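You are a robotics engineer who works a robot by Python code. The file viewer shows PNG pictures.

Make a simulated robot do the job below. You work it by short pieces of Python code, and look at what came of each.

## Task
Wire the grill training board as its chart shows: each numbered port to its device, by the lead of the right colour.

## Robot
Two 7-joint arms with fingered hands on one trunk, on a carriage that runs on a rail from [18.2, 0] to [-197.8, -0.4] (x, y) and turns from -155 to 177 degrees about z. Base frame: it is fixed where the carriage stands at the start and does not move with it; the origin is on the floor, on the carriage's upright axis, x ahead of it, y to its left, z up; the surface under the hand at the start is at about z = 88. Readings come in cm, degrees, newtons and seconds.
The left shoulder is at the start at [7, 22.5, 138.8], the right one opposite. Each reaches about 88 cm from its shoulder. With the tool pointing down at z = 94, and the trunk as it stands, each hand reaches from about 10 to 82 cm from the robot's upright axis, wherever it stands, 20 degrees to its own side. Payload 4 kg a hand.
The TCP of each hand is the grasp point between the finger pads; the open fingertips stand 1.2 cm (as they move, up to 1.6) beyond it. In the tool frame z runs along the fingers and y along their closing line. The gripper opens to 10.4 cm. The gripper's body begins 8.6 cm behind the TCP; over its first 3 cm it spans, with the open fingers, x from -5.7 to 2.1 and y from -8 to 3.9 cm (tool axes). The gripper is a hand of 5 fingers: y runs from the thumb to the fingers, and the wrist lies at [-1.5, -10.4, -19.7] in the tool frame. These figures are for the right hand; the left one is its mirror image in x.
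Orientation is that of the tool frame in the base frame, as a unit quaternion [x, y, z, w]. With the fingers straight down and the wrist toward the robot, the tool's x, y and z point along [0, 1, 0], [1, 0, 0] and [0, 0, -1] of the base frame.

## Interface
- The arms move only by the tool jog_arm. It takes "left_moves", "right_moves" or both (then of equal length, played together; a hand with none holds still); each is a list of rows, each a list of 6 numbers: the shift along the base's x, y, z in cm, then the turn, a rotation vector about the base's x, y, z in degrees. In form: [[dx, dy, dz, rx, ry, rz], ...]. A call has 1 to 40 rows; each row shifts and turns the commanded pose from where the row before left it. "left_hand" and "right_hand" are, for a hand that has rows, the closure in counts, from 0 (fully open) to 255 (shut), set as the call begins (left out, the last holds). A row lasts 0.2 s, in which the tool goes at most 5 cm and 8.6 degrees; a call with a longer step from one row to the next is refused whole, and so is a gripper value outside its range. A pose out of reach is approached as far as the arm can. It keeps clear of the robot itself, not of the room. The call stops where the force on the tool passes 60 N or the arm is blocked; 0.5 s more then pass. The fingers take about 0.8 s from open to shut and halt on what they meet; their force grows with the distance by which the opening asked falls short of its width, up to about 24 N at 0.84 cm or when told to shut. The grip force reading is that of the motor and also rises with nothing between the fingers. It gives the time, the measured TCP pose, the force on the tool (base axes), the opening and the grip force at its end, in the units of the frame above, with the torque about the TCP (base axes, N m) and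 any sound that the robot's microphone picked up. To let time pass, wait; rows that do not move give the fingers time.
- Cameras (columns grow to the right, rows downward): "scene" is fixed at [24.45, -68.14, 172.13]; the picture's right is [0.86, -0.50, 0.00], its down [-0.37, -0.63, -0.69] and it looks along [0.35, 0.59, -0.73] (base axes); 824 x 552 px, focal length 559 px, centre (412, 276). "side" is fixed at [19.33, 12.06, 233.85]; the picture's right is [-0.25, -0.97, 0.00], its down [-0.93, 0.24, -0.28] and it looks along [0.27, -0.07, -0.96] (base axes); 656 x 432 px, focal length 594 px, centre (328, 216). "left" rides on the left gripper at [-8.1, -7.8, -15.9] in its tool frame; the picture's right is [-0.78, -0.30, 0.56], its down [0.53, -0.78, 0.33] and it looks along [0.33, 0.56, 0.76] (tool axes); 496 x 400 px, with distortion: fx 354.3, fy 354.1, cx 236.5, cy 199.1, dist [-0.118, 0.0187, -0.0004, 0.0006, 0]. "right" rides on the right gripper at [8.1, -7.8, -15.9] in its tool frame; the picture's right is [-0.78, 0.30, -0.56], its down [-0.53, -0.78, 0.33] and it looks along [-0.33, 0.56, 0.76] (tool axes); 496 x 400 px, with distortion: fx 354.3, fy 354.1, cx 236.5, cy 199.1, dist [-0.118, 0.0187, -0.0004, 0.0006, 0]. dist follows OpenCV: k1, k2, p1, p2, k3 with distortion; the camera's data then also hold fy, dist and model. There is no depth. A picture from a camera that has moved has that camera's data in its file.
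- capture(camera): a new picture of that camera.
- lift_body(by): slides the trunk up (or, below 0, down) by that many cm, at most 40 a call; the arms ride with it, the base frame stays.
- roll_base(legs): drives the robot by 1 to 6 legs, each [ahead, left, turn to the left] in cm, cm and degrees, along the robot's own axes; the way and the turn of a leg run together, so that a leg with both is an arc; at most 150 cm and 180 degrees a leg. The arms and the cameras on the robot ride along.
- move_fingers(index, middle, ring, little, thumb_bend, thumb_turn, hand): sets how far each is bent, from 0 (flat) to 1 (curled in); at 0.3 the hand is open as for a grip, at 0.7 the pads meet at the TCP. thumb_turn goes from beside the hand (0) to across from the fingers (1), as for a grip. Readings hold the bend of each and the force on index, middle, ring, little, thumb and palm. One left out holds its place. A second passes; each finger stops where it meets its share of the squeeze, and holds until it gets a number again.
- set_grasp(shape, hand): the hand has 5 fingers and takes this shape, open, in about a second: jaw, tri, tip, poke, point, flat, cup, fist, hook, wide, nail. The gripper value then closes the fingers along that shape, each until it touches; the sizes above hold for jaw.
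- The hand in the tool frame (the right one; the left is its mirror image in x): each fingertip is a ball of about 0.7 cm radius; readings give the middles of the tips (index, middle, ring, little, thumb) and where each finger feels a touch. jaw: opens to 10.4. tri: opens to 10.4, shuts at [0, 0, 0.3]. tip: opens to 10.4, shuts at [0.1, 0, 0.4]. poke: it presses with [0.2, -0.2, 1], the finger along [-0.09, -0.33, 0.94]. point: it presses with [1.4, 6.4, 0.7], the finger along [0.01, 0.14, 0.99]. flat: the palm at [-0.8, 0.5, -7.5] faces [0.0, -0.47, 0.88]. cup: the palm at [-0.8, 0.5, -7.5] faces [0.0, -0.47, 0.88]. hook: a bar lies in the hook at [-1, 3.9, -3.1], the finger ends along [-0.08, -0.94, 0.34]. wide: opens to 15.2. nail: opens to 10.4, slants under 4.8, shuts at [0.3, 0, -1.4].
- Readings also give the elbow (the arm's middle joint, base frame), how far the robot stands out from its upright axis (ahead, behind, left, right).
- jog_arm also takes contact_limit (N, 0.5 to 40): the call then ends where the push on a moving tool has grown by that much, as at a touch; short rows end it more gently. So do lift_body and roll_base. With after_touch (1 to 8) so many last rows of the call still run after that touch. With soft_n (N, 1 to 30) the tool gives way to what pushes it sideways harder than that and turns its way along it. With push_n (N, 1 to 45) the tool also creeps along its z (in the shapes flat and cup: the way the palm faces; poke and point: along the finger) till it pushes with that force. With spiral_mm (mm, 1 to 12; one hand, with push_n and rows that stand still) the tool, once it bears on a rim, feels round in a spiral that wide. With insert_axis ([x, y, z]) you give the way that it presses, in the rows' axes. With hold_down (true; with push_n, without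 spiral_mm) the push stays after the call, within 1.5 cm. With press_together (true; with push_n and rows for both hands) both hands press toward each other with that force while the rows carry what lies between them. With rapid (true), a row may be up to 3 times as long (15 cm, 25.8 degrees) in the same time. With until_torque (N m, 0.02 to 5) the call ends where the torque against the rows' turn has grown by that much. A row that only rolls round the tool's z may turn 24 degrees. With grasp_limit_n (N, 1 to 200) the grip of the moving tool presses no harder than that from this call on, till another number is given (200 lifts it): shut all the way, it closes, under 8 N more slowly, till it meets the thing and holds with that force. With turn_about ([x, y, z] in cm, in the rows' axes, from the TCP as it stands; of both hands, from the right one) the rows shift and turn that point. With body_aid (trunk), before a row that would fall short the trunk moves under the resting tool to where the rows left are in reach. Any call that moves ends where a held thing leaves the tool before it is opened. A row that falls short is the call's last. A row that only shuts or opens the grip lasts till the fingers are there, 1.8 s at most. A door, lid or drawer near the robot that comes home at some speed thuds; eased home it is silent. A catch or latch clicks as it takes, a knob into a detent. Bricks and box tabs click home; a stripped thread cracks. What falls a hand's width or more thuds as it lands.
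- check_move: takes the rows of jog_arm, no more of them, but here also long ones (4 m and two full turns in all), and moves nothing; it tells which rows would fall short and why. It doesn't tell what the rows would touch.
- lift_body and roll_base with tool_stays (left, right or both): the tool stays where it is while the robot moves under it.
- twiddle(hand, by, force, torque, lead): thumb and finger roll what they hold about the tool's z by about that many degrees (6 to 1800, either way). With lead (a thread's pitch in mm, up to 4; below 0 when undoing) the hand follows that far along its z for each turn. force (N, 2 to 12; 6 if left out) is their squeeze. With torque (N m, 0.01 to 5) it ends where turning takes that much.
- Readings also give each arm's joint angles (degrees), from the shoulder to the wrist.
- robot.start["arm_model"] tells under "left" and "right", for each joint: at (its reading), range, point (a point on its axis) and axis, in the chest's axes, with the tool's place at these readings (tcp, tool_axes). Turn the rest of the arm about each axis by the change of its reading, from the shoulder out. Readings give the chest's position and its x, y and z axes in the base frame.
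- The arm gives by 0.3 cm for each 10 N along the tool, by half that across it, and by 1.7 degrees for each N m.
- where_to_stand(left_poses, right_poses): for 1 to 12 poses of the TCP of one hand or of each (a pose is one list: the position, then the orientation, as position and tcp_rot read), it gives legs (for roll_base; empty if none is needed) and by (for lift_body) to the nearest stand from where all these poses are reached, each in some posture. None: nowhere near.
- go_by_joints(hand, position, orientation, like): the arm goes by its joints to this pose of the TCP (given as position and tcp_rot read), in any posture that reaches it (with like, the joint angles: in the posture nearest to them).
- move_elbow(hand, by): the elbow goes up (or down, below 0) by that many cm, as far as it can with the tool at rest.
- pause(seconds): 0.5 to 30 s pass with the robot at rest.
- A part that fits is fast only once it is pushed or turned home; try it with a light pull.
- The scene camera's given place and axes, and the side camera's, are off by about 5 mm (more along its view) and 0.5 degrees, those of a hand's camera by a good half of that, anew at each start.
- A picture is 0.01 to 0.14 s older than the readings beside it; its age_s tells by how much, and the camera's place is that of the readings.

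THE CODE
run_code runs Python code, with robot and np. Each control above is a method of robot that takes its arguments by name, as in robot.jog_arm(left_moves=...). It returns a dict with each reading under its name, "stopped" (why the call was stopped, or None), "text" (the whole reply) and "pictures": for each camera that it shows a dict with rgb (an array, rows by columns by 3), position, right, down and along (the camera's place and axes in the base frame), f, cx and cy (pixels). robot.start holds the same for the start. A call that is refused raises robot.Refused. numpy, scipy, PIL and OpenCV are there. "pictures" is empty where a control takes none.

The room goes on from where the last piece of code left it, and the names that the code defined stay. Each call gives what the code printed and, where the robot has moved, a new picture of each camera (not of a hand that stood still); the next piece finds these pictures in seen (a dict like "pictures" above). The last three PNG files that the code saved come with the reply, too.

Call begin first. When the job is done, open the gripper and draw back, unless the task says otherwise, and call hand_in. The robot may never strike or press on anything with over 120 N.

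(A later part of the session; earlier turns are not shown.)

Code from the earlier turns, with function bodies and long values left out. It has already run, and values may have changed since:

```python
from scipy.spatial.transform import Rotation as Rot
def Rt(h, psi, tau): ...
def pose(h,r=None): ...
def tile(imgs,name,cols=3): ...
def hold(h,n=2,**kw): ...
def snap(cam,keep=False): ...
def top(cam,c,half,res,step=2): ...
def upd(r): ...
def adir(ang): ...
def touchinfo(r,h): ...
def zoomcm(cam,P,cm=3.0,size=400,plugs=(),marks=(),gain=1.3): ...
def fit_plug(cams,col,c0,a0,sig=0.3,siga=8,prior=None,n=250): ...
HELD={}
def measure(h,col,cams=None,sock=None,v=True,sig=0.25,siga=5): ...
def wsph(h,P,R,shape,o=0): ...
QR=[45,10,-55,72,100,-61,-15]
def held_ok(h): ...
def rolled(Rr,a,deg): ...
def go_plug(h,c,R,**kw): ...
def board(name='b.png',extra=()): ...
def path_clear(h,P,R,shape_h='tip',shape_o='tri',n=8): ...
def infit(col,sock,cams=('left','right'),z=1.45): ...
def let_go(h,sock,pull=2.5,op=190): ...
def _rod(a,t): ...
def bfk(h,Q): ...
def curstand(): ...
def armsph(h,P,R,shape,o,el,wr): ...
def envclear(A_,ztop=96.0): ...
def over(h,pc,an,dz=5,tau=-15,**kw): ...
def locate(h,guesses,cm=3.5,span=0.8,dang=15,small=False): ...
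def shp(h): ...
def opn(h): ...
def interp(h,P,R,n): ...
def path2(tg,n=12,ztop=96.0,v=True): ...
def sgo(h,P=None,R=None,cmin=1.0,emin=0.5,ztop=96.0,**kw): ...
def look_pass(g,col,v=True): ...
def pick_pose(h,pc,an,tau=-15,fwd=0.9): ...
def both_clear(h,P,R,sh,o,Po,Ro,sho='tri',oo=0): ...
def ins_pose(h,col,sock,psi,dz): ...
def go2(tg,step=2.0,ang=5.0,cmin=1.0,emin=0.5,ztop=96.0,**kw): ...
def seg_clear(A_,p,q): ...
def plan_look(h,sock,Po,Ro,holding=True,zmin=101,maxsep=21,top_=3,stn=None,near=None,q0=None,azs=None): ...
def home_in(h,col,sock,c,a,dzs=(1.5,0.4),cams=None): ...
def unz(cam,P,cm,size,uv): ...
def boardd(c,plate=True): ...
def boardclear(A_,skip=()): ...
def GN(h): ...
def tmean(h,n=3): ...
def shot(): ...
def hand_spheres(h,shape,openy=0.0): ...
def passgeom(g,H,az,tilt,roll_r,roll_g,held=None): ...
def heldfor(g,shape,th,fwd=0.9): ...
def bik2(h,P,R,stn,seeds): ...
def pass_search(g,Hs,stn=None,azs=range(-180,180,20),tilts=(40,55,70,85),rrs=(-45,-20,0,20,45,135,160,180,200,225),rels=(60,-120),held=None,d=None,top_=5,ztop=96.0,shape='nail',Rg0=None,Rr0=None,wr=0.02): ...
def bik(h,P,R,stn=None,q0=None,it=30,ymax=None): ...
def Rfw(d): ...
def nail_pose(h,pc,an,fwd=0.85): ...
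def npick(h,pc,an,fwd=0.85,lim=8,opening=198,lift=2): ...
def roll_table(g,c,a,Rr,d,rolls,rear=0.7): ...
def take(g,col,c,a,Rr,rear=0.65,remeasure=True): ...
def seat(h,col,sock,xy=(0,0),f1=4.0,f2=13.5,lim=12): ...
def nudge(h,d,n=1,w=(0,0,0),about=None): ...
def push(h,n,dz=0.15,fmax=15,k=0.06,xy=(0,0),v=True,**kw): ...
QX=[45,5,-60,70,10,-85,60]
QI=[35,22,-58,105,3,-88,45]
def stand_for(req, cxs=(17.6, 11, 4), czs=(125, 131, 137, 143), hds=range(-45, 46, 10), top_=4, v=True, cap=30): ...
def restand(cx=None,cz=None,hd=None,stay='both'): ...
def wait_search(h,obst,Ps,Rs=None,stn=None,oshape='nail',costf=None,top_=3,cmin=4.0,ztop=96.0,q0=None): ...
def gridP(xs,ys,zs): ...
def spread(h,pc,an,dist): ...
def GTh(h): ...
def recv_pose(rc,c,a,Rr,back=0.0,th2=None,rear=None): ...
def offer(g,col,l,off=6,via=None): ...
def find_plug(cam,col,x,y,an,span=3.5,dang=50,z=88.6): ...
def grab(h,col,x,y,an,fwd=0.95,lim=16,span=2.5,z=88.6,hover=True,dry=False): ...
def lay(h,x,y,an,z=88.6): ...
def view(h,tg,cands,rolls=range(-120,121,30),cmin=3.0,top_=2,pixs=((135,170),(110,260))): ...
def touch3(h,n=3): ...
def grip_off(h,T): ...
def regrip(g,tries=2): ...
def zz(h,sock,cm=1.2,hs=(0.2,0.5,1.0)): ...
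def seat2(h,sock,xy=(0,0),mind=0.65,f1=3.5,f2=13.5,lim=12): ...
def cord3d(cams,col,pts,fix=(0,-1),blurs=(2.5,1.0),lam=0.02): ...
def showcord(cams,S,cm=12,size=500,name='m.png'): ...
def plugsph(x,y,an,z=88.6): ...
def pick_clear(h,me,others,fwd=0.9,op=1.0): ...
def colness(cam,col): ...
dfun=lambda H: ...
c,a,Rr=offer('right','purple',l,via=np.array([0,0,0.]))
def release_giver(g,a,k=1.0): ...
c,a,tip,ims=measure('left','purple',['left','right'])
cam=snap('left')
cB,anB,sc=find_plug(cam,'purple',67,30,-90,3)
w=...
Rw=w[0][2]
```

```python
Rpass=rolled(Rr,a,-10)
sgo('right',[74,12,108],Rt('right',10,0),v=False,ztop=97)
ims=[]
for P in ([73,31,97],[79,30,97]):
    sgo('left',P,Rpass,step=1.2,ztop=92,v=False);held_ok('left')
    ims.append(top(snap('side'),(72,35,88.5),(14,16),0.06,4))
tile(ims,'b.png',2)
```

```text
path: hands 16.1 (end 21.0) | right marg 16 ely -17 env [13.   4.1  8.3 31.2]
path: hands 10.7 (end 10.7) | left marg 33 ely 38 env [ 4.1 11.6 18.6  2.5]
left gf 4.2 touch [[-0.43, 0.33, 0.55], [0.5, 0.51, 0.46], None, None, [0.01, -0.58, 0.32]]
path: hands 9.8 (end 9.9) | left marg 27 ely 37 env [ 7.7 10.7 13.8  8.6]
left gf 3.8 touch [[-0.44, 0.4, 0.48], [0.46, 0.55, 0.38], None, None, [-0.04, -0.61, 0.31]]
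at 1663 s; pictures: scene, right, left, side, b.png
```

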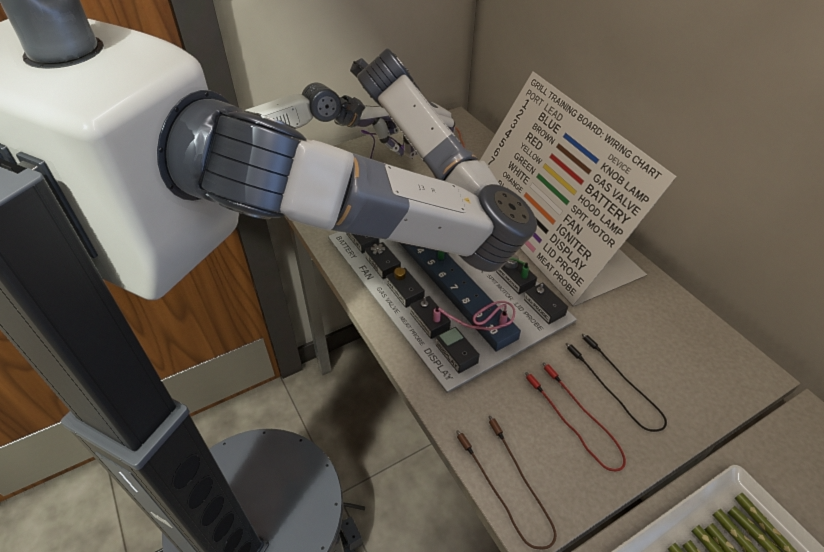

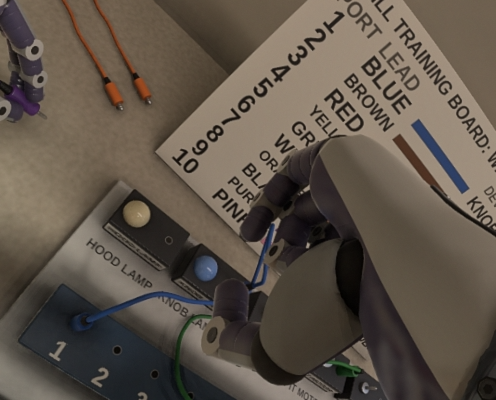

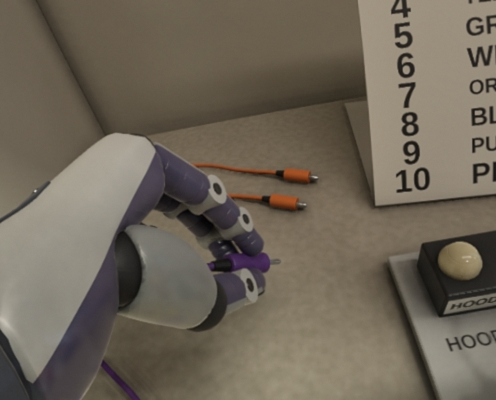

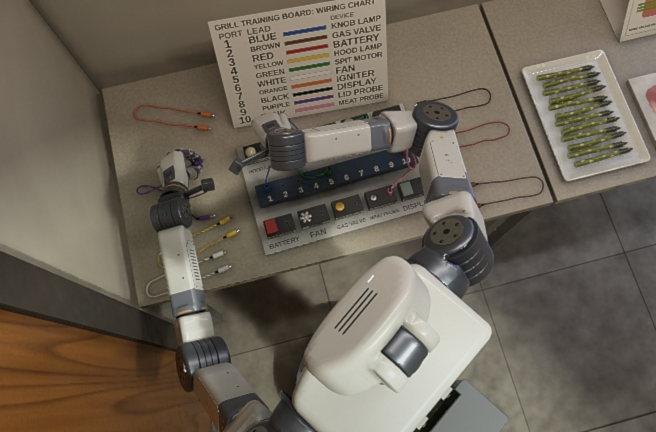

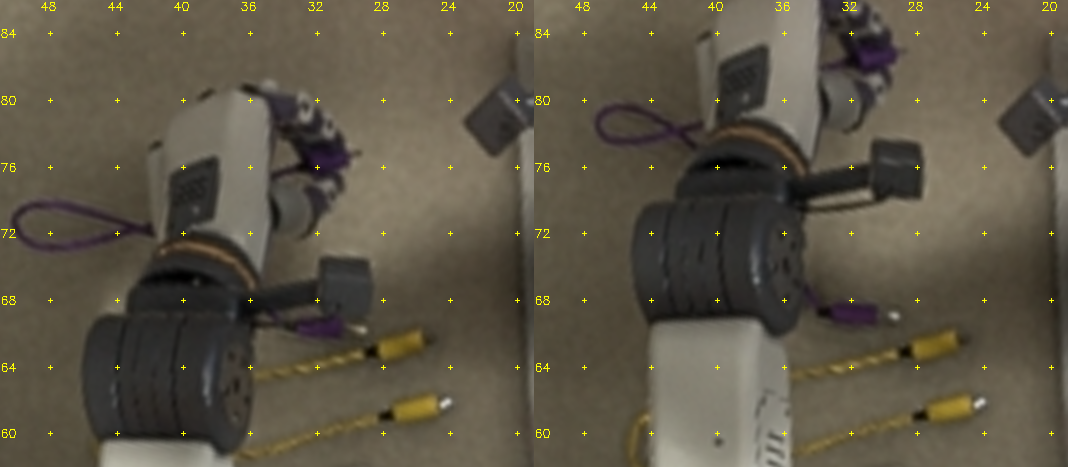

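```python
ob=[]
for bx in (66.5,71):
    Pn,Rn_=nail_pose('right',[bx,31.7,88.6],-92,0.5);ob+=[(Pn+[0,0,dz],Rn_) for dz in(0,4)]
R0=Rpass;Rs=[R0]+[Rot.from_euler('z',k,degrees=True).as_matrix()@Rot.from_euler('x',t,degrees=True).as_matrix()@R0 for k in(-30,0,30,60) for t in(-40,-20,0,20) if k or t]
w=wait_search('left',ob,gridP((52,55,58,61,64,67,70,74,78),(34,37,40,43,46),(93,96,99,103)),Rs=Rs,cmin=2.5,ztop=92,top_=10,costf=lambda P,R:0.15*abs(P[0]-70)+0.1*abs(P[1]-34)+0.05*abs(P[2]-97))
```

```text
2.7 [ 78.  40. 103.] z [ 0.35 -0.37 -0.86] marg 29 env 4.4 clr 2.2 [ 44.   6. -26.  63.  46. -49.   3.] [ 30.  38. 112.]
2.9 [52. 34. 93.] z [ 0.35 -0.37 -0.86] marg 34 env 3.5 clr 3.6 [  0.  32. -25. 110.  43. -38.  14.] [  3.  38. 106.]
3.0 [ 78.  34. 103.] z [ 0.12 -0.5  -0.86] marg 25 env 3.4 clr 2.6 [ 57.   2. -34.  40.  81. -60. -36.] [ 36.  39. 118.]
3.1 [52. 37. 96.] z [ 0.35 -0.37 -0.86] marg 33 env 4.5 clr 2.5 [  1.  31. -18. 111.  49. -45.   9.] [  4.  38. 105.]
3.2 [64. 40. 93.] z [ 0.72 -0.55 -0.42] marg 40 env 2.4 clr 2.9 [ 10.  17. -21.  84.  56. -20.  34.] [ 12.  34. 103.]
3.2 [52. 37. 93.] z [ 0.35 -0.37 -0.86] marg 37 env 3.5 clr 3.9 [  1.  31. -21. 107.  50. -40.   6.] [  4.  38. 106.]
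3.2 [55. 34. 93.] z [ 0.35 -0.37 -0.86] marg 38 env 3.5 clr 2.1 [  5.  28. -27. 106.  42. -39.  15.] [  6.  38. 105.]
3.3 [ 78.  46. 103.] z [ 0.35 -0.06 -0.94] marg 28 env 3.8 clr 3.4 [ 45.   5. -23.  63.  32. -47.  -6.] [ 31.  38. 112.]
3.4 [52. 34. 96.] z [ 0.35 -0.64 -0.68] marg 38 env 3.2 clr 3.2 [  1.  31. -18. 106.  69. -43.   8.] [  4.  38. 106.]
3.5 [52. 34. 93.] z [ 0.35 -0.64 -0.68] marg 43 env 3.2 clr 4.6 [  1.  31. -21. 101.  73. -39.   3.] [  4.  38. 105.]
at 1663 s; pictures: none, as the robot has not moved
```

```python
sgo('left',[79,39,104.5],Rpass,step=1.2,ztop=92);held_ok('left')
sgo('right',[68,20,103],Rt('right',0,0),v=False,ztop=97)
cam=snap('right');cB,anB,sc=find_plug(cam,'purple',68,32,-100,4);print(cB,anB,sc)
tile([top(snap('side'),(72,35,88.5),(14,16),0.06,4),top(cam,(72,35,88.5),(14,16),0.06,4)],'b.png',2)
```

```text
path: hands 9.8 (end 13.2) | left marg 25 ely 39 env [ 7.6 10.8 13.9  4.6]
left p [ 79.03  38.95 104.45] z [ 0.35 -0.37 -0.86] y [0.93 0.27 0.26] F [-0.5, -0.3, -0.4] w 0.2 gf 4.1 q [48.0, 8.6, -35.5, 62.9, 50.1, -45.0, 9.7] elb [30.75, 40.52, 113.8] stop: None
left gf 3.7 touch [[-0.53, 0.37, 0.49], [0.51, 0.49, 0.42], None, None, [-0.07, -0.61, 0.25]]
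path: hands 5.7 (end 5.7) | right marg 11 ely -12 env [15.7  6.8 19.2 25.5]
[72.34 35.82 88.6 ] -158.51422087957724 39.34741973876953
at 1678 s; pictures: scene, right, left, side, b.png
```

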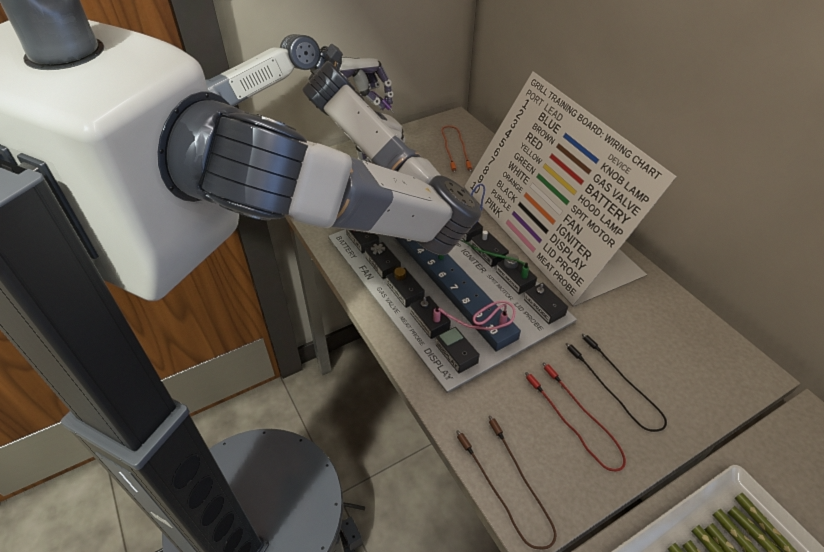

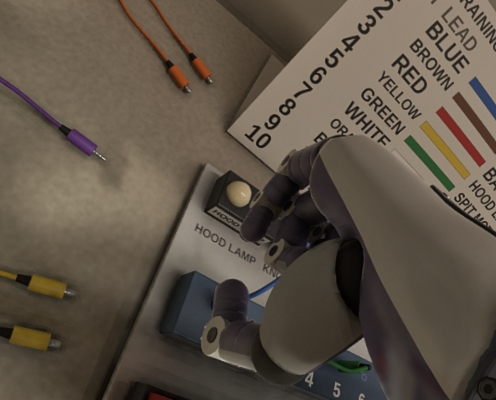

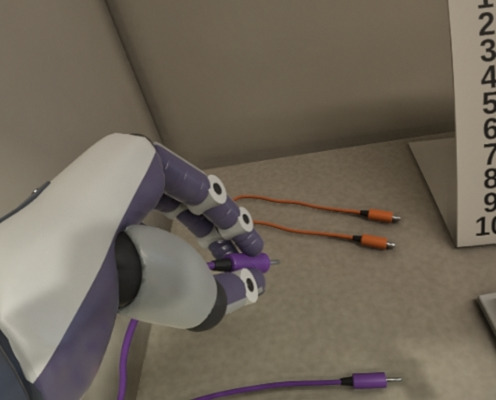

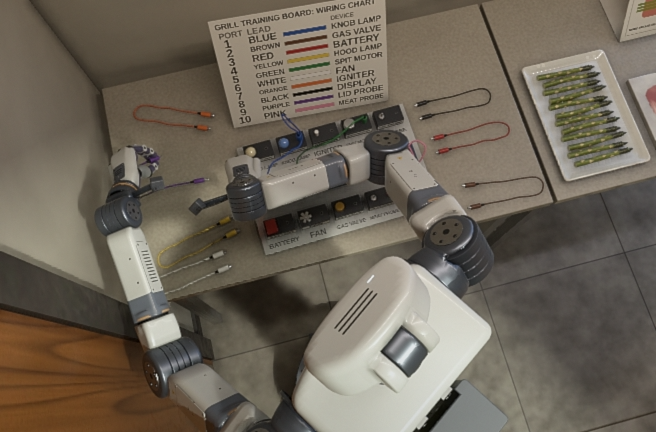

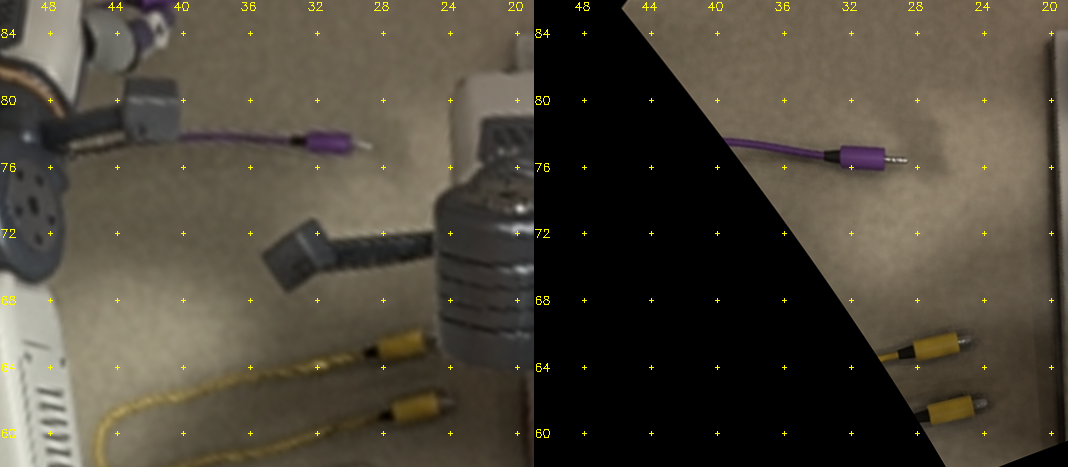

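```python
cs=[snap('left'),snap('right')]
c2,a2,sc=fit_plug(cs,'purple',np.array([76.5,31,89.5]),np.array([0,-1.,0]),sig=0.8,siga=10);print(c2,a2,sc)
tile([zoomcm(k,c2,5,400,[(c2,a2,True)]) for k in cs+[snap('side')]],'m.png')
ob=[]
Pn,Rn_=nail_pose('right',[77,31.3,88.6],-92,0.88);ob+=[(Pn+[0,0,dz],Rn_) for dz in(0,4)]
w=wait_search('left',ob,gridP((70,73,76,79,82),(37,40,43,46),(93,96,99,102,105)),Rs=Rs,cmin=2.5,ztop=92,top_=10,costf=lambda P,R:0.2*abs(P[0]-78)+0.1*abs(P[1]-39)+0.05*abs(P[2]-100))
```

```text
[78.19 31.28 87.93] [-0.02 -1.   -0.04] [[26.1, 4.9, 3.2], [26.5, 5.5, 3.2]]
1.6 [ 82.  37. 105.] z [ 0.35 -0.37 -0.86] marg 26 env 5.8 clr 2.5 [ 51.   3. -35.  56.  47. -44.   9.] [ 34.  38. 115.]
1.7 [ 82.  40. 105.] z [ 0.35 -0.37 -0.86] marg 26 env 4.3 clr 3.9 [ 52.   3. -29.  52.  50. -46.   2.] [ 34.  38. 116.]
1.9 [ 79.  46. 105.] z [ 0.35 -0.06 -0.94] marg 27 env 3.8 clr 3.8 [ 47.   4. -23.  62.  32. -49.  -6.] [ 32.  38. 113.]
2.0 [ 76.  46. 105.] z [ 0.35 -0.06 -0.94] marg 29 env 2.7 clr 2.9 [ 42.   6. -20.  71.  31. -53.  -5.] [ 30.  38. 111.]
2.0 [ 82.  40. 102.] z [ 0.35 -0.37 -0.86] marg 26 env 4.3 clr 2.2 [ 52.   3. -32.  47.  54. -41.  -2.] [ 34.  38. 115.]
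2.1 [ 79.  46. 105.] z [ 0.49 -0.15 -0.86] marg 29 env 3.4 clr 3.3 [ 44.   6. -30.  69.   9. -50.  50.] [ 31.  38. 112.]
2.3 [76. 40. 93.] z [ 0.72 -0.55 -0.42] marg 28 env 2.4 clr 2.9 [ 29.   5. -25.  57.  64. -17.  23.] [ 25.  34. 106.]
2.4 [ 79.  46. 105.] z [ 0.33  0.13 -0.94] marg 27 env 5.2 clr 2.6 [ 49.   4. -40.  67.  -3. -58.  49.] [ 33.  38. 114.]
2.4 [ 82.  37. 105.] z [ 0.35 -0.64 -0.68] marg 25 env 3.7 clr 2.7 [ 53.   2. -29.  45.  70. -45.   1.] [ 34.  38. 116.]
2.5 [ 79.  46. 102.] z [ 0.35 -0.06 -0.94] marg 28 env 3.8 clr 2.1 [ 46.   5. -25.  59.  33. -45.  -7.] [ 32.  38. 113.]
at 1682 s; pictures: m.png
```

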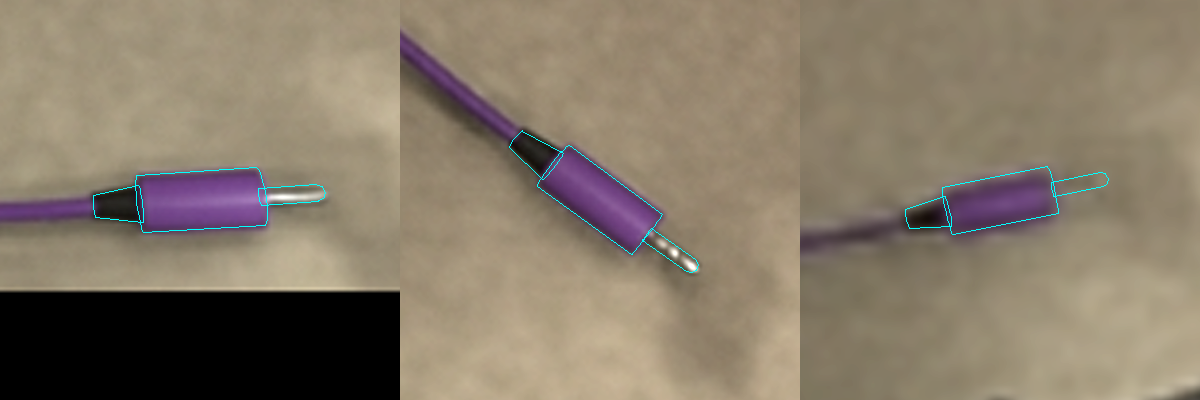

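```python
Pn,Rn_=nail_pose('right',[78.2,31.3,88.6],-91,0.88);ob=[(Pn+[0,0,dz],Rn_) for dz in(0,4.5)]
w=wait_search('left',ob,gridP((79,80),(39,41,43),(104.5,106,108)),Rs=Rs,cmin=2.5,ztop=92,top_=4,costf=lambda P,R:0.2*abs(P[0]-79)+0.1*abs(P[1]-39)+0.1*abs(P[2]-104))
sgo('left',w[0][1],w[0][2],step=1,ztop=92);held_ok('left');hold('left',8)
cam=snap('right');cB,anB,sc=find_plug(cam,'purple',78,31.5,-91,4);print(cB,anB,sc)
print(bik2('right',*nail_pose('right',cB,anB,0.88),None,[QX,QI]))
```

```text
1.0 [ 80.  39. 108.] z [ 0.35 -0.37 -0.86] marg 27 env 4.8 clr 2.4 [ 49.   4. -26.  63.  44. -53.   8.] [ 33.  38. 114.]
1.2 [ 80.  41. 108.] z [ 0.35 -0.37 -0.86] marg 26 env 3.8 clr 3.0 [ 50.   3. -22.  60.  45. -54.   3.] [ 33.  38. 114.]
1.5 [ 79.  41. 108.] z [ 0.35 -0.37 -0.86] marg 27 env 3.8 clr 2.2 [ 48.   4. -22.  64.  44. -55.   4.] [ 32.  38. 114.]
1.6 [ 79.  43. 108.] z [ 0.35 -0.06 -0.94] marg 27 env 5.3 clr 2.6 [ 47.   4. -26.  69.  28. -54.   2.] [ 32.  38. 113.]
path: hands 5.4 (end 7.0) | left marg 27 ely 38 env [15.1 22.1 22.8  4.8]
left p [ 79.96  38.84 108.04] z [ 0.34 -0.37 -0.86] y [0.93 0.27 0.25] F [-0.1, -0.1, -0.3] w 0.2 gf 4.0 q [47.4, -0.6, -19.0, 62.8, 38.9, -55.8, 3.4] elb [33.62, 36.14, 113.45] stop: None
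left gf 3.4 touch [[-0.45, 0.39, 0.41], [0.45, 0.57, 0.42], None, None, [-0.01, -0.58, 0.32]]
[78.51 31.2  88.6 ] -93.5418161081156 248.3745574951172
{'q': array([[ 47.66,   1.42, -56.39,  49.2 ,   2.05, -74.51,  82.79]]), 'err': array([0.]), 'marg': array([24.42]), 'el': array([[ 56.74,  -0.22, 113.06]]), 'wr': array([[ 67.97,  29.19, 107.02]]), 'sh': array([[ 35.48, -15.04, 135.16]])}
at 1688 s; pictures: scene, left, side
```

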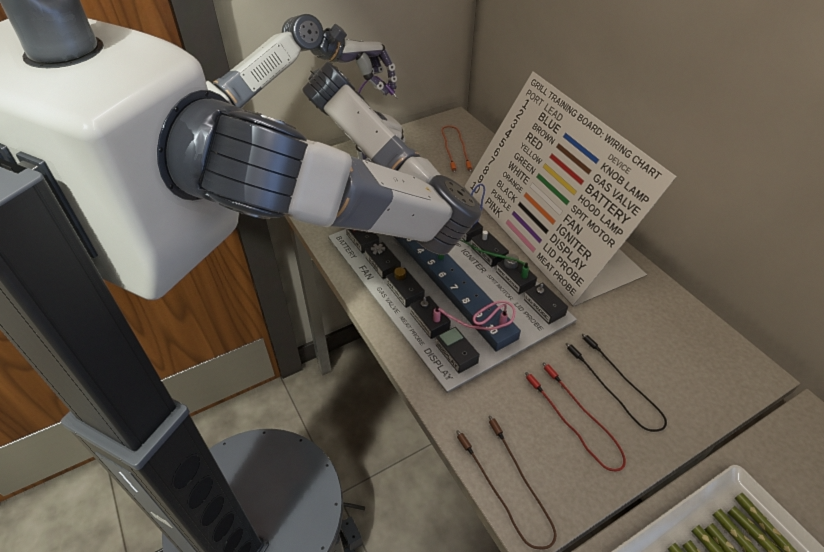

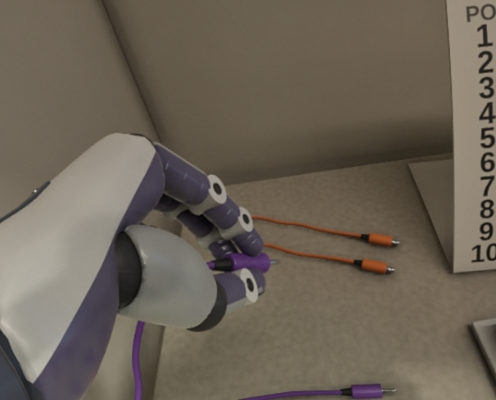

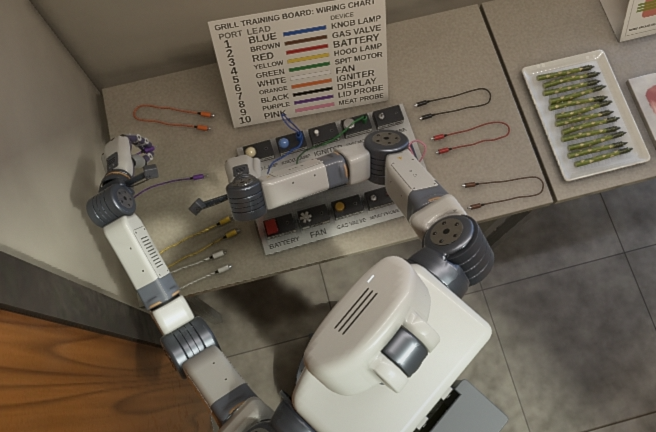

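```python
r=hold('left',4,left_hand=255,grasp_limit_n=6);print(r['left_grip_force'],touchinfo(r,'left'))
P,R=nail_pose('right',cB,anB,0.88)
sgo('right',P+[-1,-5,8],R,ztop=93,v=False,right_hand=198)
sgo('right',P+[0,-0.8,4],R,ztop=92,v=False)
cB=grab('right','purple',cB[0],cB[1],anB,fwd=0.88,span=1.5,hover=False)
```

```text
3.9 {'left_mean force': [-0.01, 0.16, -0.12], 'left_finger forces': [2.6, 4.5, 0.0, 0.1, 5.4, 0.0], 'left_touch': [[-0.46, 0.48, 0.5], [0.46, 0.51, 0.37], None, None, [-0.03, -0.61, 0.31]]}
path: hands 3.7 (end 3.7) | right marg 5 ely -8 env [ 8.   5.8 11.1 20. ]
path: hands 2.5 (end 2.6) | right marg 25 ely -2 env [ 4.   6.1 10.5 15.8]
plug [78.78 31.16 88.6 ] -93.1 258 [('plate', 5.21), ('hood', 6.76)]
low [-0.16 -0.08  0.37] {'right_mean force': [-0.36, -0.23, -0.2], 'right_finger forces': [0.0, 0.0, 0.0, 0.0, 0.1, 0.0]}
down [-0.08 -0.05 -0.06] {'right_mean force': [0.17, -0.1, 1.69], 'right_finger forces': [2.5, 0.0, 0.0, 0.0, 1.4, 0.0], 'right_touch': [[0.61, 1.44, -0.69], None, None, None, [0.22, -1.96, -0.73]]}
shut [-0.1   0.14 -0.1 ] 0.87 4.9 {'right_mean force': [0.3, -0.28, 2.98], 'right_finger forces': [6.0, 0.0, 0.1, 0.0, 4.7, 0.1], 'right_touch': [[0.44, 0.7, -1.16], None, None, None, [0.21, -0.81, -1.43]]}
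lifted 0.49 15.9 {'right_mean force': [-0.03, 0.05, -0.27], 'right_finger forces': [13.8, 0.0, 0.1, 0.1, 13.4, 0.0], 'right_touch': [[0.54, 0.37, -1.34], None, None, None, [0.22, -0.83, -1.41]]} (array([ 1.02, -0.18, -1.33]), array([-1.,  0.,  0.]))
at 1704 s; pictures: scene, right, side, m.png
```

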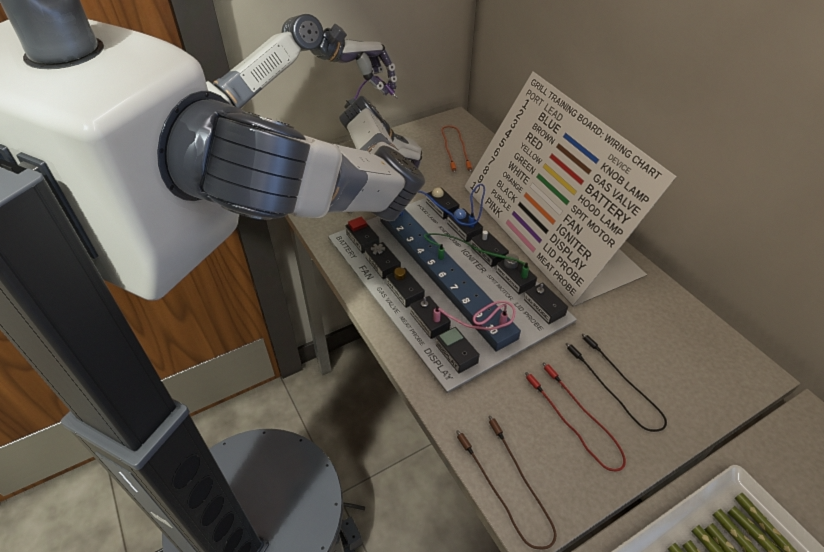

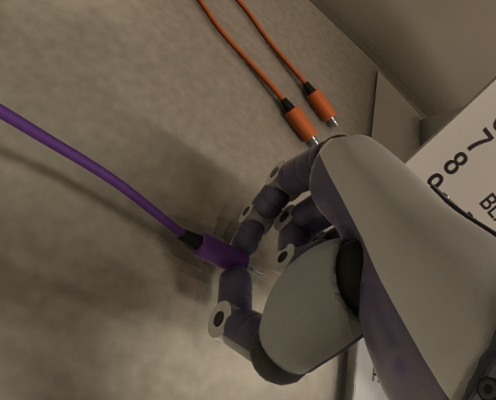

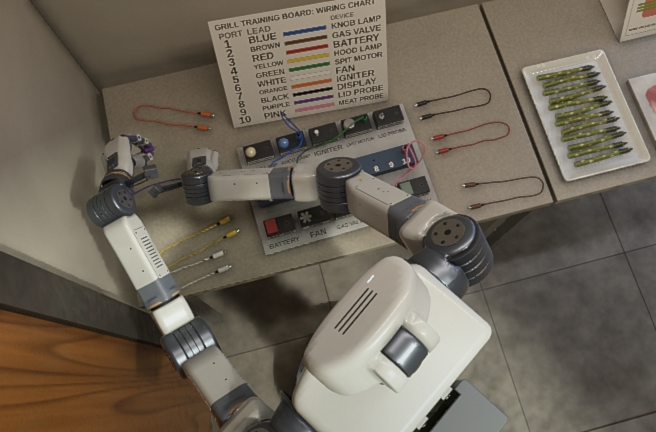

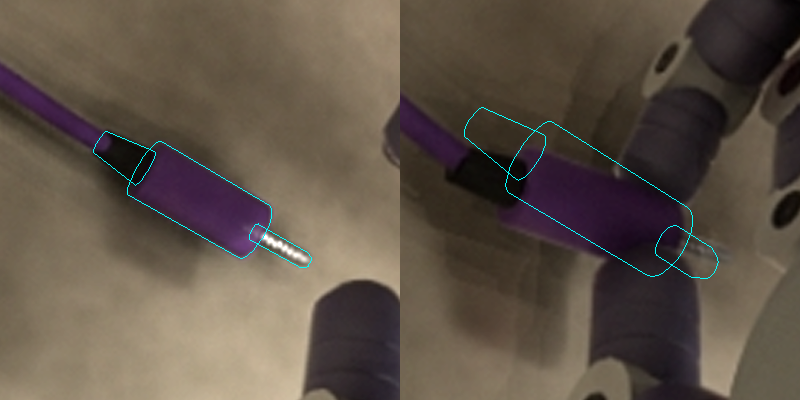

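```python
HELD['right']=(np.array([1.1,-0.6,-1.2]),np.array([-1.,0,0]))
sgo('right',[77,25,96],None,step=1.2,ztop=92,v=False);held_ok('right')
go2({'left':([74,30,116],None),'right':([72,17,108],Rt('right',15,0))},step=1.5);held_ok('right');held_ok('left')
r=upd(robot.lift_body(by=7))
for psi in (0,20,40):
    print(psi);stand_for([('left',*ins_pose('left','purple','lid',psi,dz),QI) for dz in(-1,8)],top_=3)
    P_,R_=ins_pose('left','purple','lid',psi,-1.4);print(boardclear(wsph('left',P_,R_,'tri',0.8),skip=['lid']),np.round(envclear(wsph('left',P_,R_,'tri',0.8)),1))
```

```text
path: hands 3.2 (end 4.0) | right marg 24 ely -1 env [ 1.4  5.5  9.8 15. ]
right gf 16.0 touch [[0.42, 0.37, -1.39], None, None, None, [0.44, -0.82, -1.33]]
path: hands 3.8 (end 3.8) | left marg 23 ely 38 env [18.6 20.8 23.3  5.7] | right marg 18 ely -8 env [ 8.6  3.8 12.3 20. ]
left p [ 73.93  29.95 116.09] z [ 0.34 -0.38 -0.86] y [0.93 0.27 0.25] F [-0.5, 0.2, 0.4] w 0.22 gf 4.1 q [41.2, -1.3, -23.5, 92.8, 28.4, -73.4, 23.0] elb [31.91, 34.74, 110.56] stop: None
right p [ 72.12  17.05 108.19] z [ 0.   -0.01 -1.  ] y [0.97 0.25 0.  ] F [0.0, 0.3, 0.5] w 0.5 gf 16.5 q [51.6, 35.1, -56.5, 113.9, 26.5, -101.7, 72.8] elb [65.05, -17.18, 117.87] stop: None
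right gf 16.1 touch [[0.35, 0.34, -1.31], None, None, None, [0.41, -0.82, -1.42]]
left gf 3.8 touch [[-0.51, 0.48, 0.43], [0.58, 0.48, 0.39], None, None, [0.0, -0.52, 0.37]]
0
[ 11. 143. -45.] [33. 21.]
[ 11. 137. -35.] [21. 22.]
[  4. 131. -45.] [30. 21.]
[('lid_f', 2.16), ('plate', 3.6)] [ 4.6 -0.9  5.4 76. ]
20
[  4. 137. -45.] [40. 34.]
[ 11. 143. -45.] [42. 29.]
[  4. 125. -35.] [33. 29.]
[('lid_f', 2.16), ('plate', 3.6)] [ 4.6 -0.9  5.7 76.5]
40
[ 17.6 143.  -35. ] [41. 35.]
[ 11. 143. -35.] [37. 43.]
[ 11. 137. -35.] [41. 37.]
[('lid_f', 1.44), ('plate', 3.6)] [ 4.6 -0.9  5.8 72.7]
at 1714 s; pictures: scene, right, left, side
```

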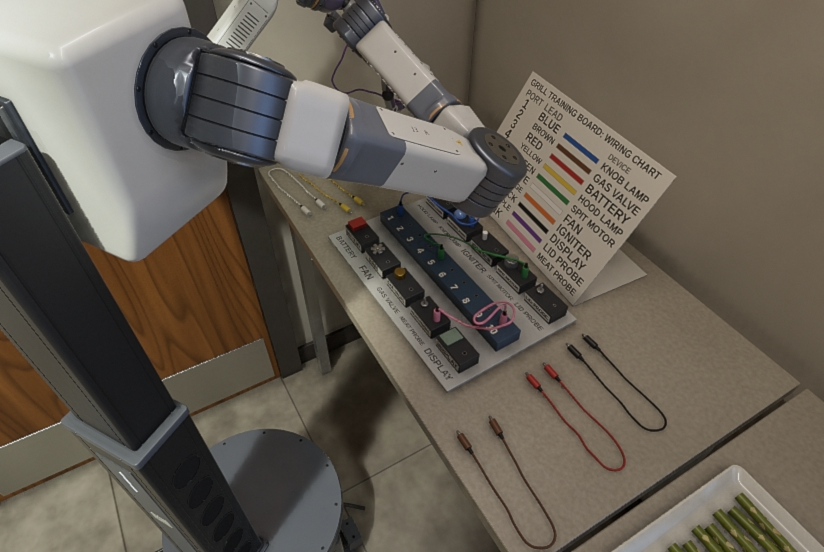

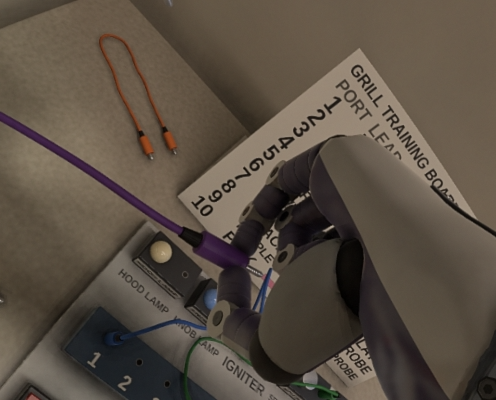

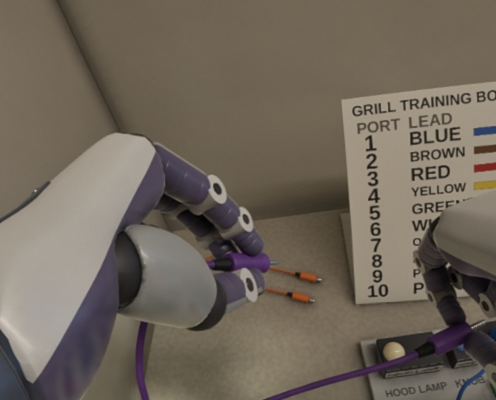

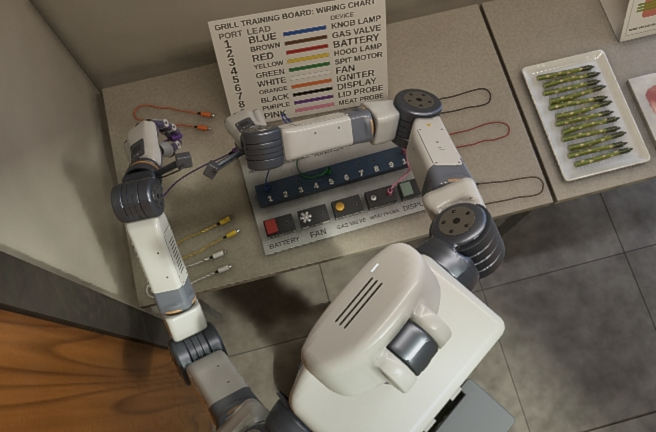

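```python
r=upd(robot.roll_base(legs=[[0,0,-45]]));print(curstand(),pose('left')[0],pose('right')[0],r['stopped']);held_ok('left');held_ok('right')
Pi,Ri=ins_pose('left','purple','lid',30,2.0)
for stn in [(17.5,142,-35),(11,142,-38),(17.5,140,-28)]:
    print(stn,bik('left',Pi,Ri,stn,QI,it=40)['marg'])
    lk=plan_look('right','lid',Pi,Ri,azs=range(-150,-59,15),top_=4,stn=stn,q0=QR)
```

```text
(np.float64(17.33), np.float64(141.97), np.float64(-12.257227474723424)) [ 78.38 -19.27 123.22] [ 67.6  -27.03 115.06] None
left gf 4.2 touch [[-0.5, 0.45, 0.53], [0.46, 0.49, 0.44], None, None, [0.03, -0.55, 0.26]]
right gf 16.5 touch [[0.36, 0.36, -1.28], None, None, None, [0.39, -0.78, -1.37]]
(17.5, 142, -35) [36.44]
13.0 [ 71.9 -36.3 102.7] (36, -150, 28, 30) sin 0.30 occ 3.2 env 11.3 clr 3.7 [ 35.   7. -24.  49. 108. -51. -81.]
22.9 [ 71.3 -36.4 101.8] (36, -150, 36, 60) sin 0.16 occ 1.7 env 10.7 clr 4.1 [ 32.  14. -37.  63.  96. -31. -32.]
(11, 142, -38) [40.87]
23.3 [ 71.3 -36.4 101.8] (36, -150, 36, 60) sin 0.16 occ 1.7 env 10.7 clr 4.1 [ 46.  -2. -33.  34. 104. -35. -50.]
(17.5, 140, -28) [30.12]
9.1 [ 74.8 -38.7 101.2] (36, -135, 20, -30) sin 0.46 occ 3.3 env 11.5 clr 3.8 [  51.   11.  -28.   30.  105.  -73. -128.]
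10.7 [ 78.2 -35.3 101.5] (32, -135, 28, -30) sin 0.34 occ 3.1 env 9.5 clr 3.1 [  56.    6.  -36.   27.  102.  -67. -121.]
11.8 [ 75.7 -37.8 103.4] (36, -135, 28, -30) sin 0.34 occ 3.1 env 12.6 clr 3.4 [  52.   13.  -36.   40.  102.  -69. -114.]
13.0 [ 71.9 -36.3 102.7] (36, -150, 28, 30) sin 0.30 occ 3.2 env 11.3 clr 3.7 [ 28.  16. -21.  63. 108. -47. -73.]
at 1718 s; pictures: scene, right, left, side
```

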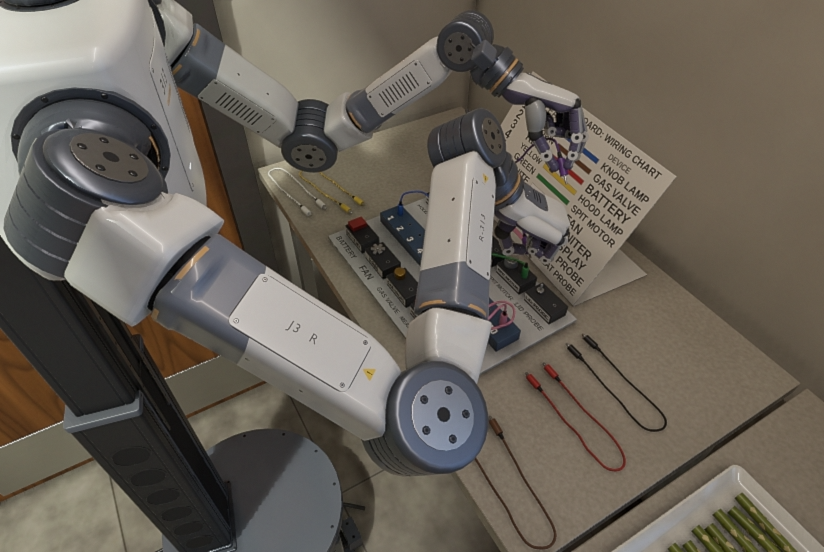

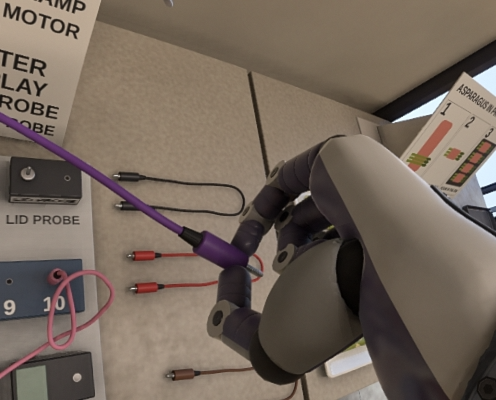

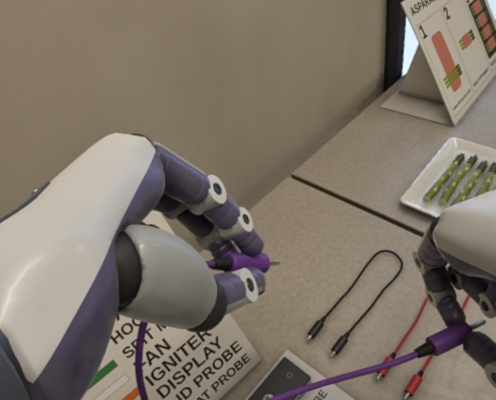

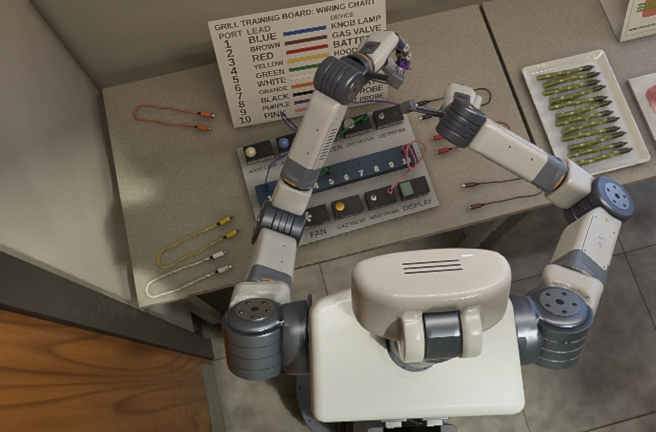

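```python
best=[]
for psi in (40,52):
    Pi,Ri=ins_pose('left','purple','lid',psi,2.0)
    P_,R_=ins_pose('left','purple','lid',psi,-1.4);print(psi,boardclear(wsph('left',P_,R_,'tri',0.8),skip=['lid']))
    for stn in [(17.5,138,-25),(17.5,133,-22),(17.5,138,-15)]:
        print(stn,bik('left',Pi,Ri,stn,QI,it=40)['marg'])
        lk=plan_look('right','lid',Pi,Ri,azs=range(-140,-79,15),top_=2,stn=stn,q0=QR,zmin=99);best.append((psi,stn,lk))
```

```text
40 [('lid_f', 1.44), ('plate', 3.6)]
(17.5, 138, -25) [30.72]
7.0 [ 70.5 -36.4 100.7] (36, -110, 36, 120) sin 0.60 occ 2.1 env 8.5 clr 7.0 [ 52.  23. -50.  42. 104. -71.  42.]
7.3 [ 72.6 -38.5  99.3] (36, -140, 12, -30) sin 0.59 occ 3.4 env 9.5 clr 6.3 [  36.   17.  -19.   50.  108.  -68. -128.]
(17.5, 133, -22) [28.04]
6.6 [ 75.4 -35.5  99.6] (32, -140, 12, 0) sin 0.59 occ 3.4 env 6.9 clr 6.8 [  39.   12.   -7.   39.  116.  -77. -110.]
6.7 [ 78.4 -36.  100.4] (32, -125, 12, -60) sin 0.69 occ 3.3 env 9.2 clr 5.7 [  53.   14.  -23.   31.  106.  -83. -151.]
(17.5, 138, -15) [16.35]
6.6 [ 75.4 -35.5  99.6] (32, -140, 12, 0) sin 0.59 occ 3.4 env 6.9 clr 6.8 [  35.   16.   -1.   34.  117.  -81. -117.]
6.9 [ 79.1 -35.1 102. ] (32, -125, 20, -60) sin 0.60 occ 3.0 env 9.5 clr 4.2 [  46.   23.  -25.   43.  105.  -78. -143.]
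52 [('lid_f', 1.03), ('plate', 3.6)]
(17.5, 138, -25) [35.09]
6.1 [ 70.5 -36.4 100.7] (36, -110, 36, 120) sin 0.71 occ 1.8 env 8.5 clr 9.8 [ 52.  23. -50.  42. 104. -71.  42.]
6.2 [ 74.  -33.1 101.9] (32, -140, 12, -30) sin 0.67 occ 3.3 env 8.4 clr 5.3 [  41.   10.  -15.   37.  112.  -82. -138.]
(17.5, 133, -22) [32.3]
6.0 [ 75.4 -35.5  99.6] (32, -140, 12, 0) sin 0.67 occ 3.3 env 6.9 clr 6.4 [  39.   12.   -7.   39.  116.  -77. -110.]
6.1 [ 70.5 -36.4 100.7] (36, -110, 36, 120) sin 0.71 occ 1.8 env 8.5 clr 9.8 [ 51.  32. -49.  56. 105. -71.  52.]
(17.5, 138, -15) [20.96]
6.0 [ 75.4 -35.5  99.6] (32, -140, 12, 0) sin 0.67 occ 3.3 env 6.9 clr 6.4 [  35.   16.   -1.   34.  117.  -81. -117.]
6.1 [ 70.5 -36.4 100.7] (36, -110, 36, 120) sin 0.71 occ 1.8 env 8.5 clr 9.8 [ 42.  39. -44.  57. 108. -67.  47.]
at 1718 s; pictures: none, as the robot has not moved
```

```python
Pl,Rl=best[0][2][0][1],best[0][2][0][2]
restand(hd=-25)
Pi,Ri=ins_pose('left','purple','lid',45,2.0)
go2({'left':(Pi+[-1,0,14],Ri),'right':(Pl+[0,0,10],Rl)});held_ok('left');held_ok('right')
restand(cz=138.5)
go2({'left':(Pi+[0,0,3],Ri),'right':(Pl+[0,0,0.5],Rl)},step=1.5)
c,a,tip,ims=measure('left','purple',['left','right'],'lid');tile(ims,'m.png')
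```

```text
stand [ 17.5 142.1 -24.2] elbows [54.09, 13.82, 115.92] [35.98, -43.77, 124.98]
path: hands 2.4 (end 11.6) | left marg 30 ely 14 env [20.6 12.8 15.8 34.7] | right marg 17 ely -44 env [18.7 18.  27.9 69.2]
left p [ 80.53 -22.56 111.5 ] z [ 0.26  0.32 -0.91] y [ 0.71 -0.71 -0.05] F [0.1, 0.0, 0.0] w 0.21 gf 4.3 q [52.3, 6.9, -51.0, 78.0, 9.5, -85.1, 16.4] elb [59.0, 8.41, 122.47] stop: None
right p [ 70.47 -36.46 110.41] z [ 0.04  0.99 -0.16] y [ 0.58 -0.16 -0.8 ] F [-0.7, -0.2, -0.1] w 0.49 gf 15.8 q [45.8, 19.6, -22.8, 53.3, 81.2, -84.5, 52.4] elb [32.33, -42.9, 121.04] stop: None
left gf 3.9 touch [[-0.55, 0.43, 0.47], [0.62, 0.46, 0.35], None, None, [-0.03, -0.45, 0.32]]
right gf 16.3 touch [[0.41, 0.38, -1.28], None, None, None, [0.25, -0.73, -1.37]]
stand [ 17.2 138.6 -24.2] elbows [60.24, 8.1, 120.35] [32.22, -44.1, 118.35]
path: hands 10.5 (end 10.5) | left marg 26 ely 9 env [11.   3.   9.5 39.7] | right marg 29 ely -43 env [ 9.2 12.6 24.2 88.3]
left p [ 81.73 -22.62 100.39] z [ 0.26  0.32 -0.91] y [ 0.71 -0.7  -0.05] F [0.9, -0.7, -0.2] w 0.21 gf 4.3 q [48.5, 5.7, -52.8, 68.3, 6.3, -73.6, 18.1] elb [57.62, 9.02, 116.98] stop: None
right p [ 70.57 -36.09 101.26] z [ 0.04  0.99 -0.16] y [ 0.58 -0.16 -0.8 ] F [-0.1, 0.2, 0.0] w 0.49 gf 16.4 q [45.7, 16.8, -23.5, 42.7, 80.9, -80.7, 43.1] elb [33.4, -41.59, 116.82] stop: None
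meas tip [ 82.1  -22.46  97.13] axis [ 0.07  0.07 -1.  ] ('off', array([0.33, 0.26, 5.13])) [[8.2, 6.6, 2.0], [4.2, 2.7, 3.7]] nref [1, 2] tool [-0.12  0.17  0.58] [-0.33  0.05  0.94] gf 4.4
at 1731 s; pictures: scene, right, left, side, m.png
```

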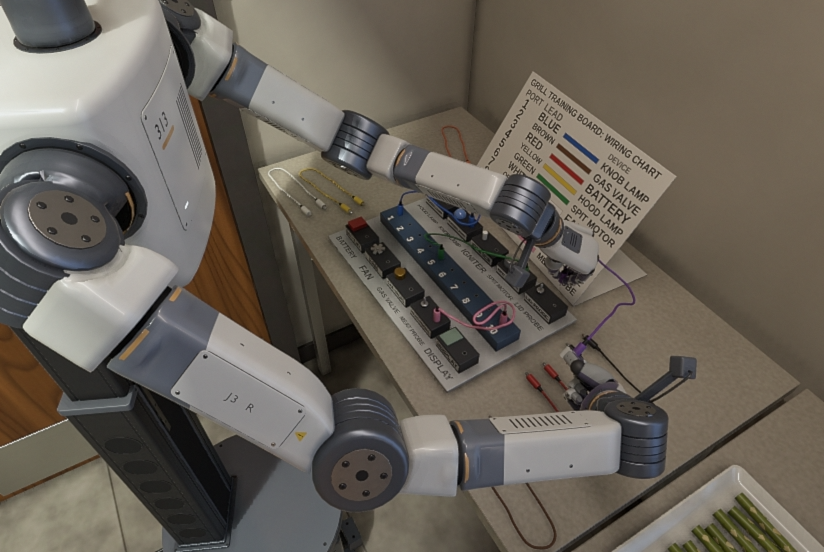

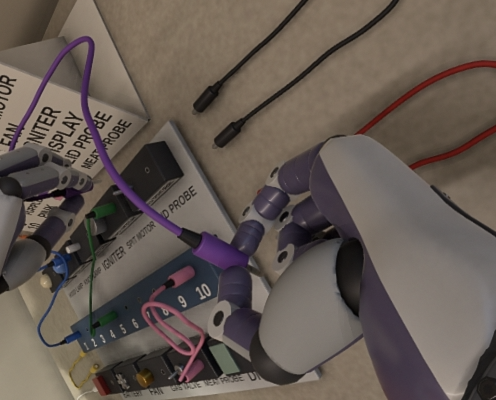

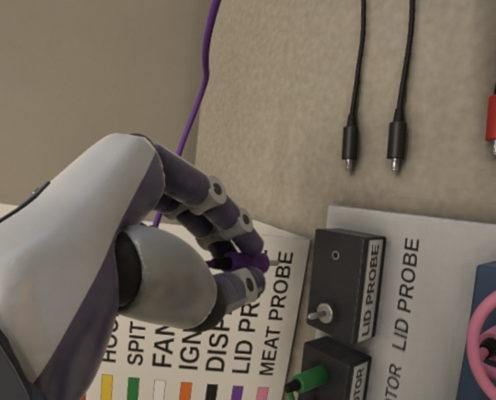

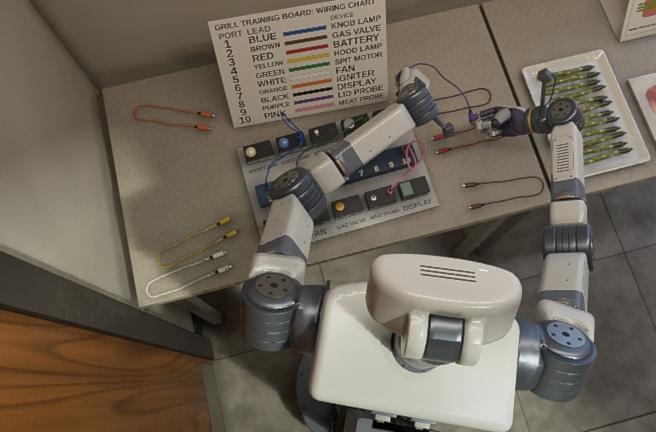

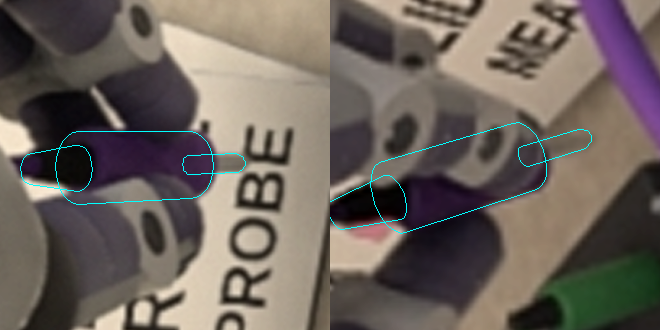

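```python
lk=plan_look('right','lid',Pi,Ri,azs=range(-150,-104,10),top_=8,zmin=93,maxsep=24)
for x in lk[:8]: print('rot %.0f'%np.degrees(Rot.from_matrix(x[2]@pose('right')[1].T).magnitude()),end=' ')
```

```text
4.3 [ 72.7 -30.3  96. ] (28, -110, 36, 120) sin 0.65 occ 2.0 env 3.6 clr 7.1 [ 46.   9. -27.  33.  81. -72.  38.]
4.5 [ 75.2 -33.1  93.6] (28, -110, 36, 120) sin 0.65 occ 2.0 env 2.3 clr 8.6 [ 43.  11. -30.  41.  71. -60.  50.]
4.9 [ 71.6 -33.4  98.3] (32, -110, 36, 120) sin 0.65 occ 2.0 env 6.2 clr 8.2 [ 46.  13. -27.  38.  82. -76.  40.]
5.1 [ 74.1 -36.1  95.9] (32, -110, 36, 120) sin 0.65 occ 2.0 env 4.7 clr 9.9 [ 43.  15. -28.  46.  72. -64.  51.]
5.2 [ 71.8 -29.3  95.3] (28, -120, 36, 120) sin 0.55 occ 2.2 env 2.4 clr 7.4 [ 35.  13. -26.  52.  78. -64.  45.]
5.3 [ 72.8 -39.8  95.6] (36, -110, 28, 120) sin 0.70 occ 2.4 env 3.7 clr 13.3 [ 47.  15. -21.  30.  81. -68.  35.]
5.4 [ 74.2 -32.5  93.3] (28, -120, 36, 120) sin 0.55 occ 2.2 env 2.1 clr 9.2 [ 34.  14. -29.  56.  66. -52.  56.]
5.4 [ 69.9 -32.6  95.6] (32, -120, 28, 120) sin 0.61 occ 2.6 env 2.8 clr 9.4 [ 35.  14. -19.  45.  86. -69.  32.]
rot 0 rot 15 rot 0 rot 15 rot 8 rot 12 rot 22 rot 12
at 1731 s; pictures: none, as the robot has not moved
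```

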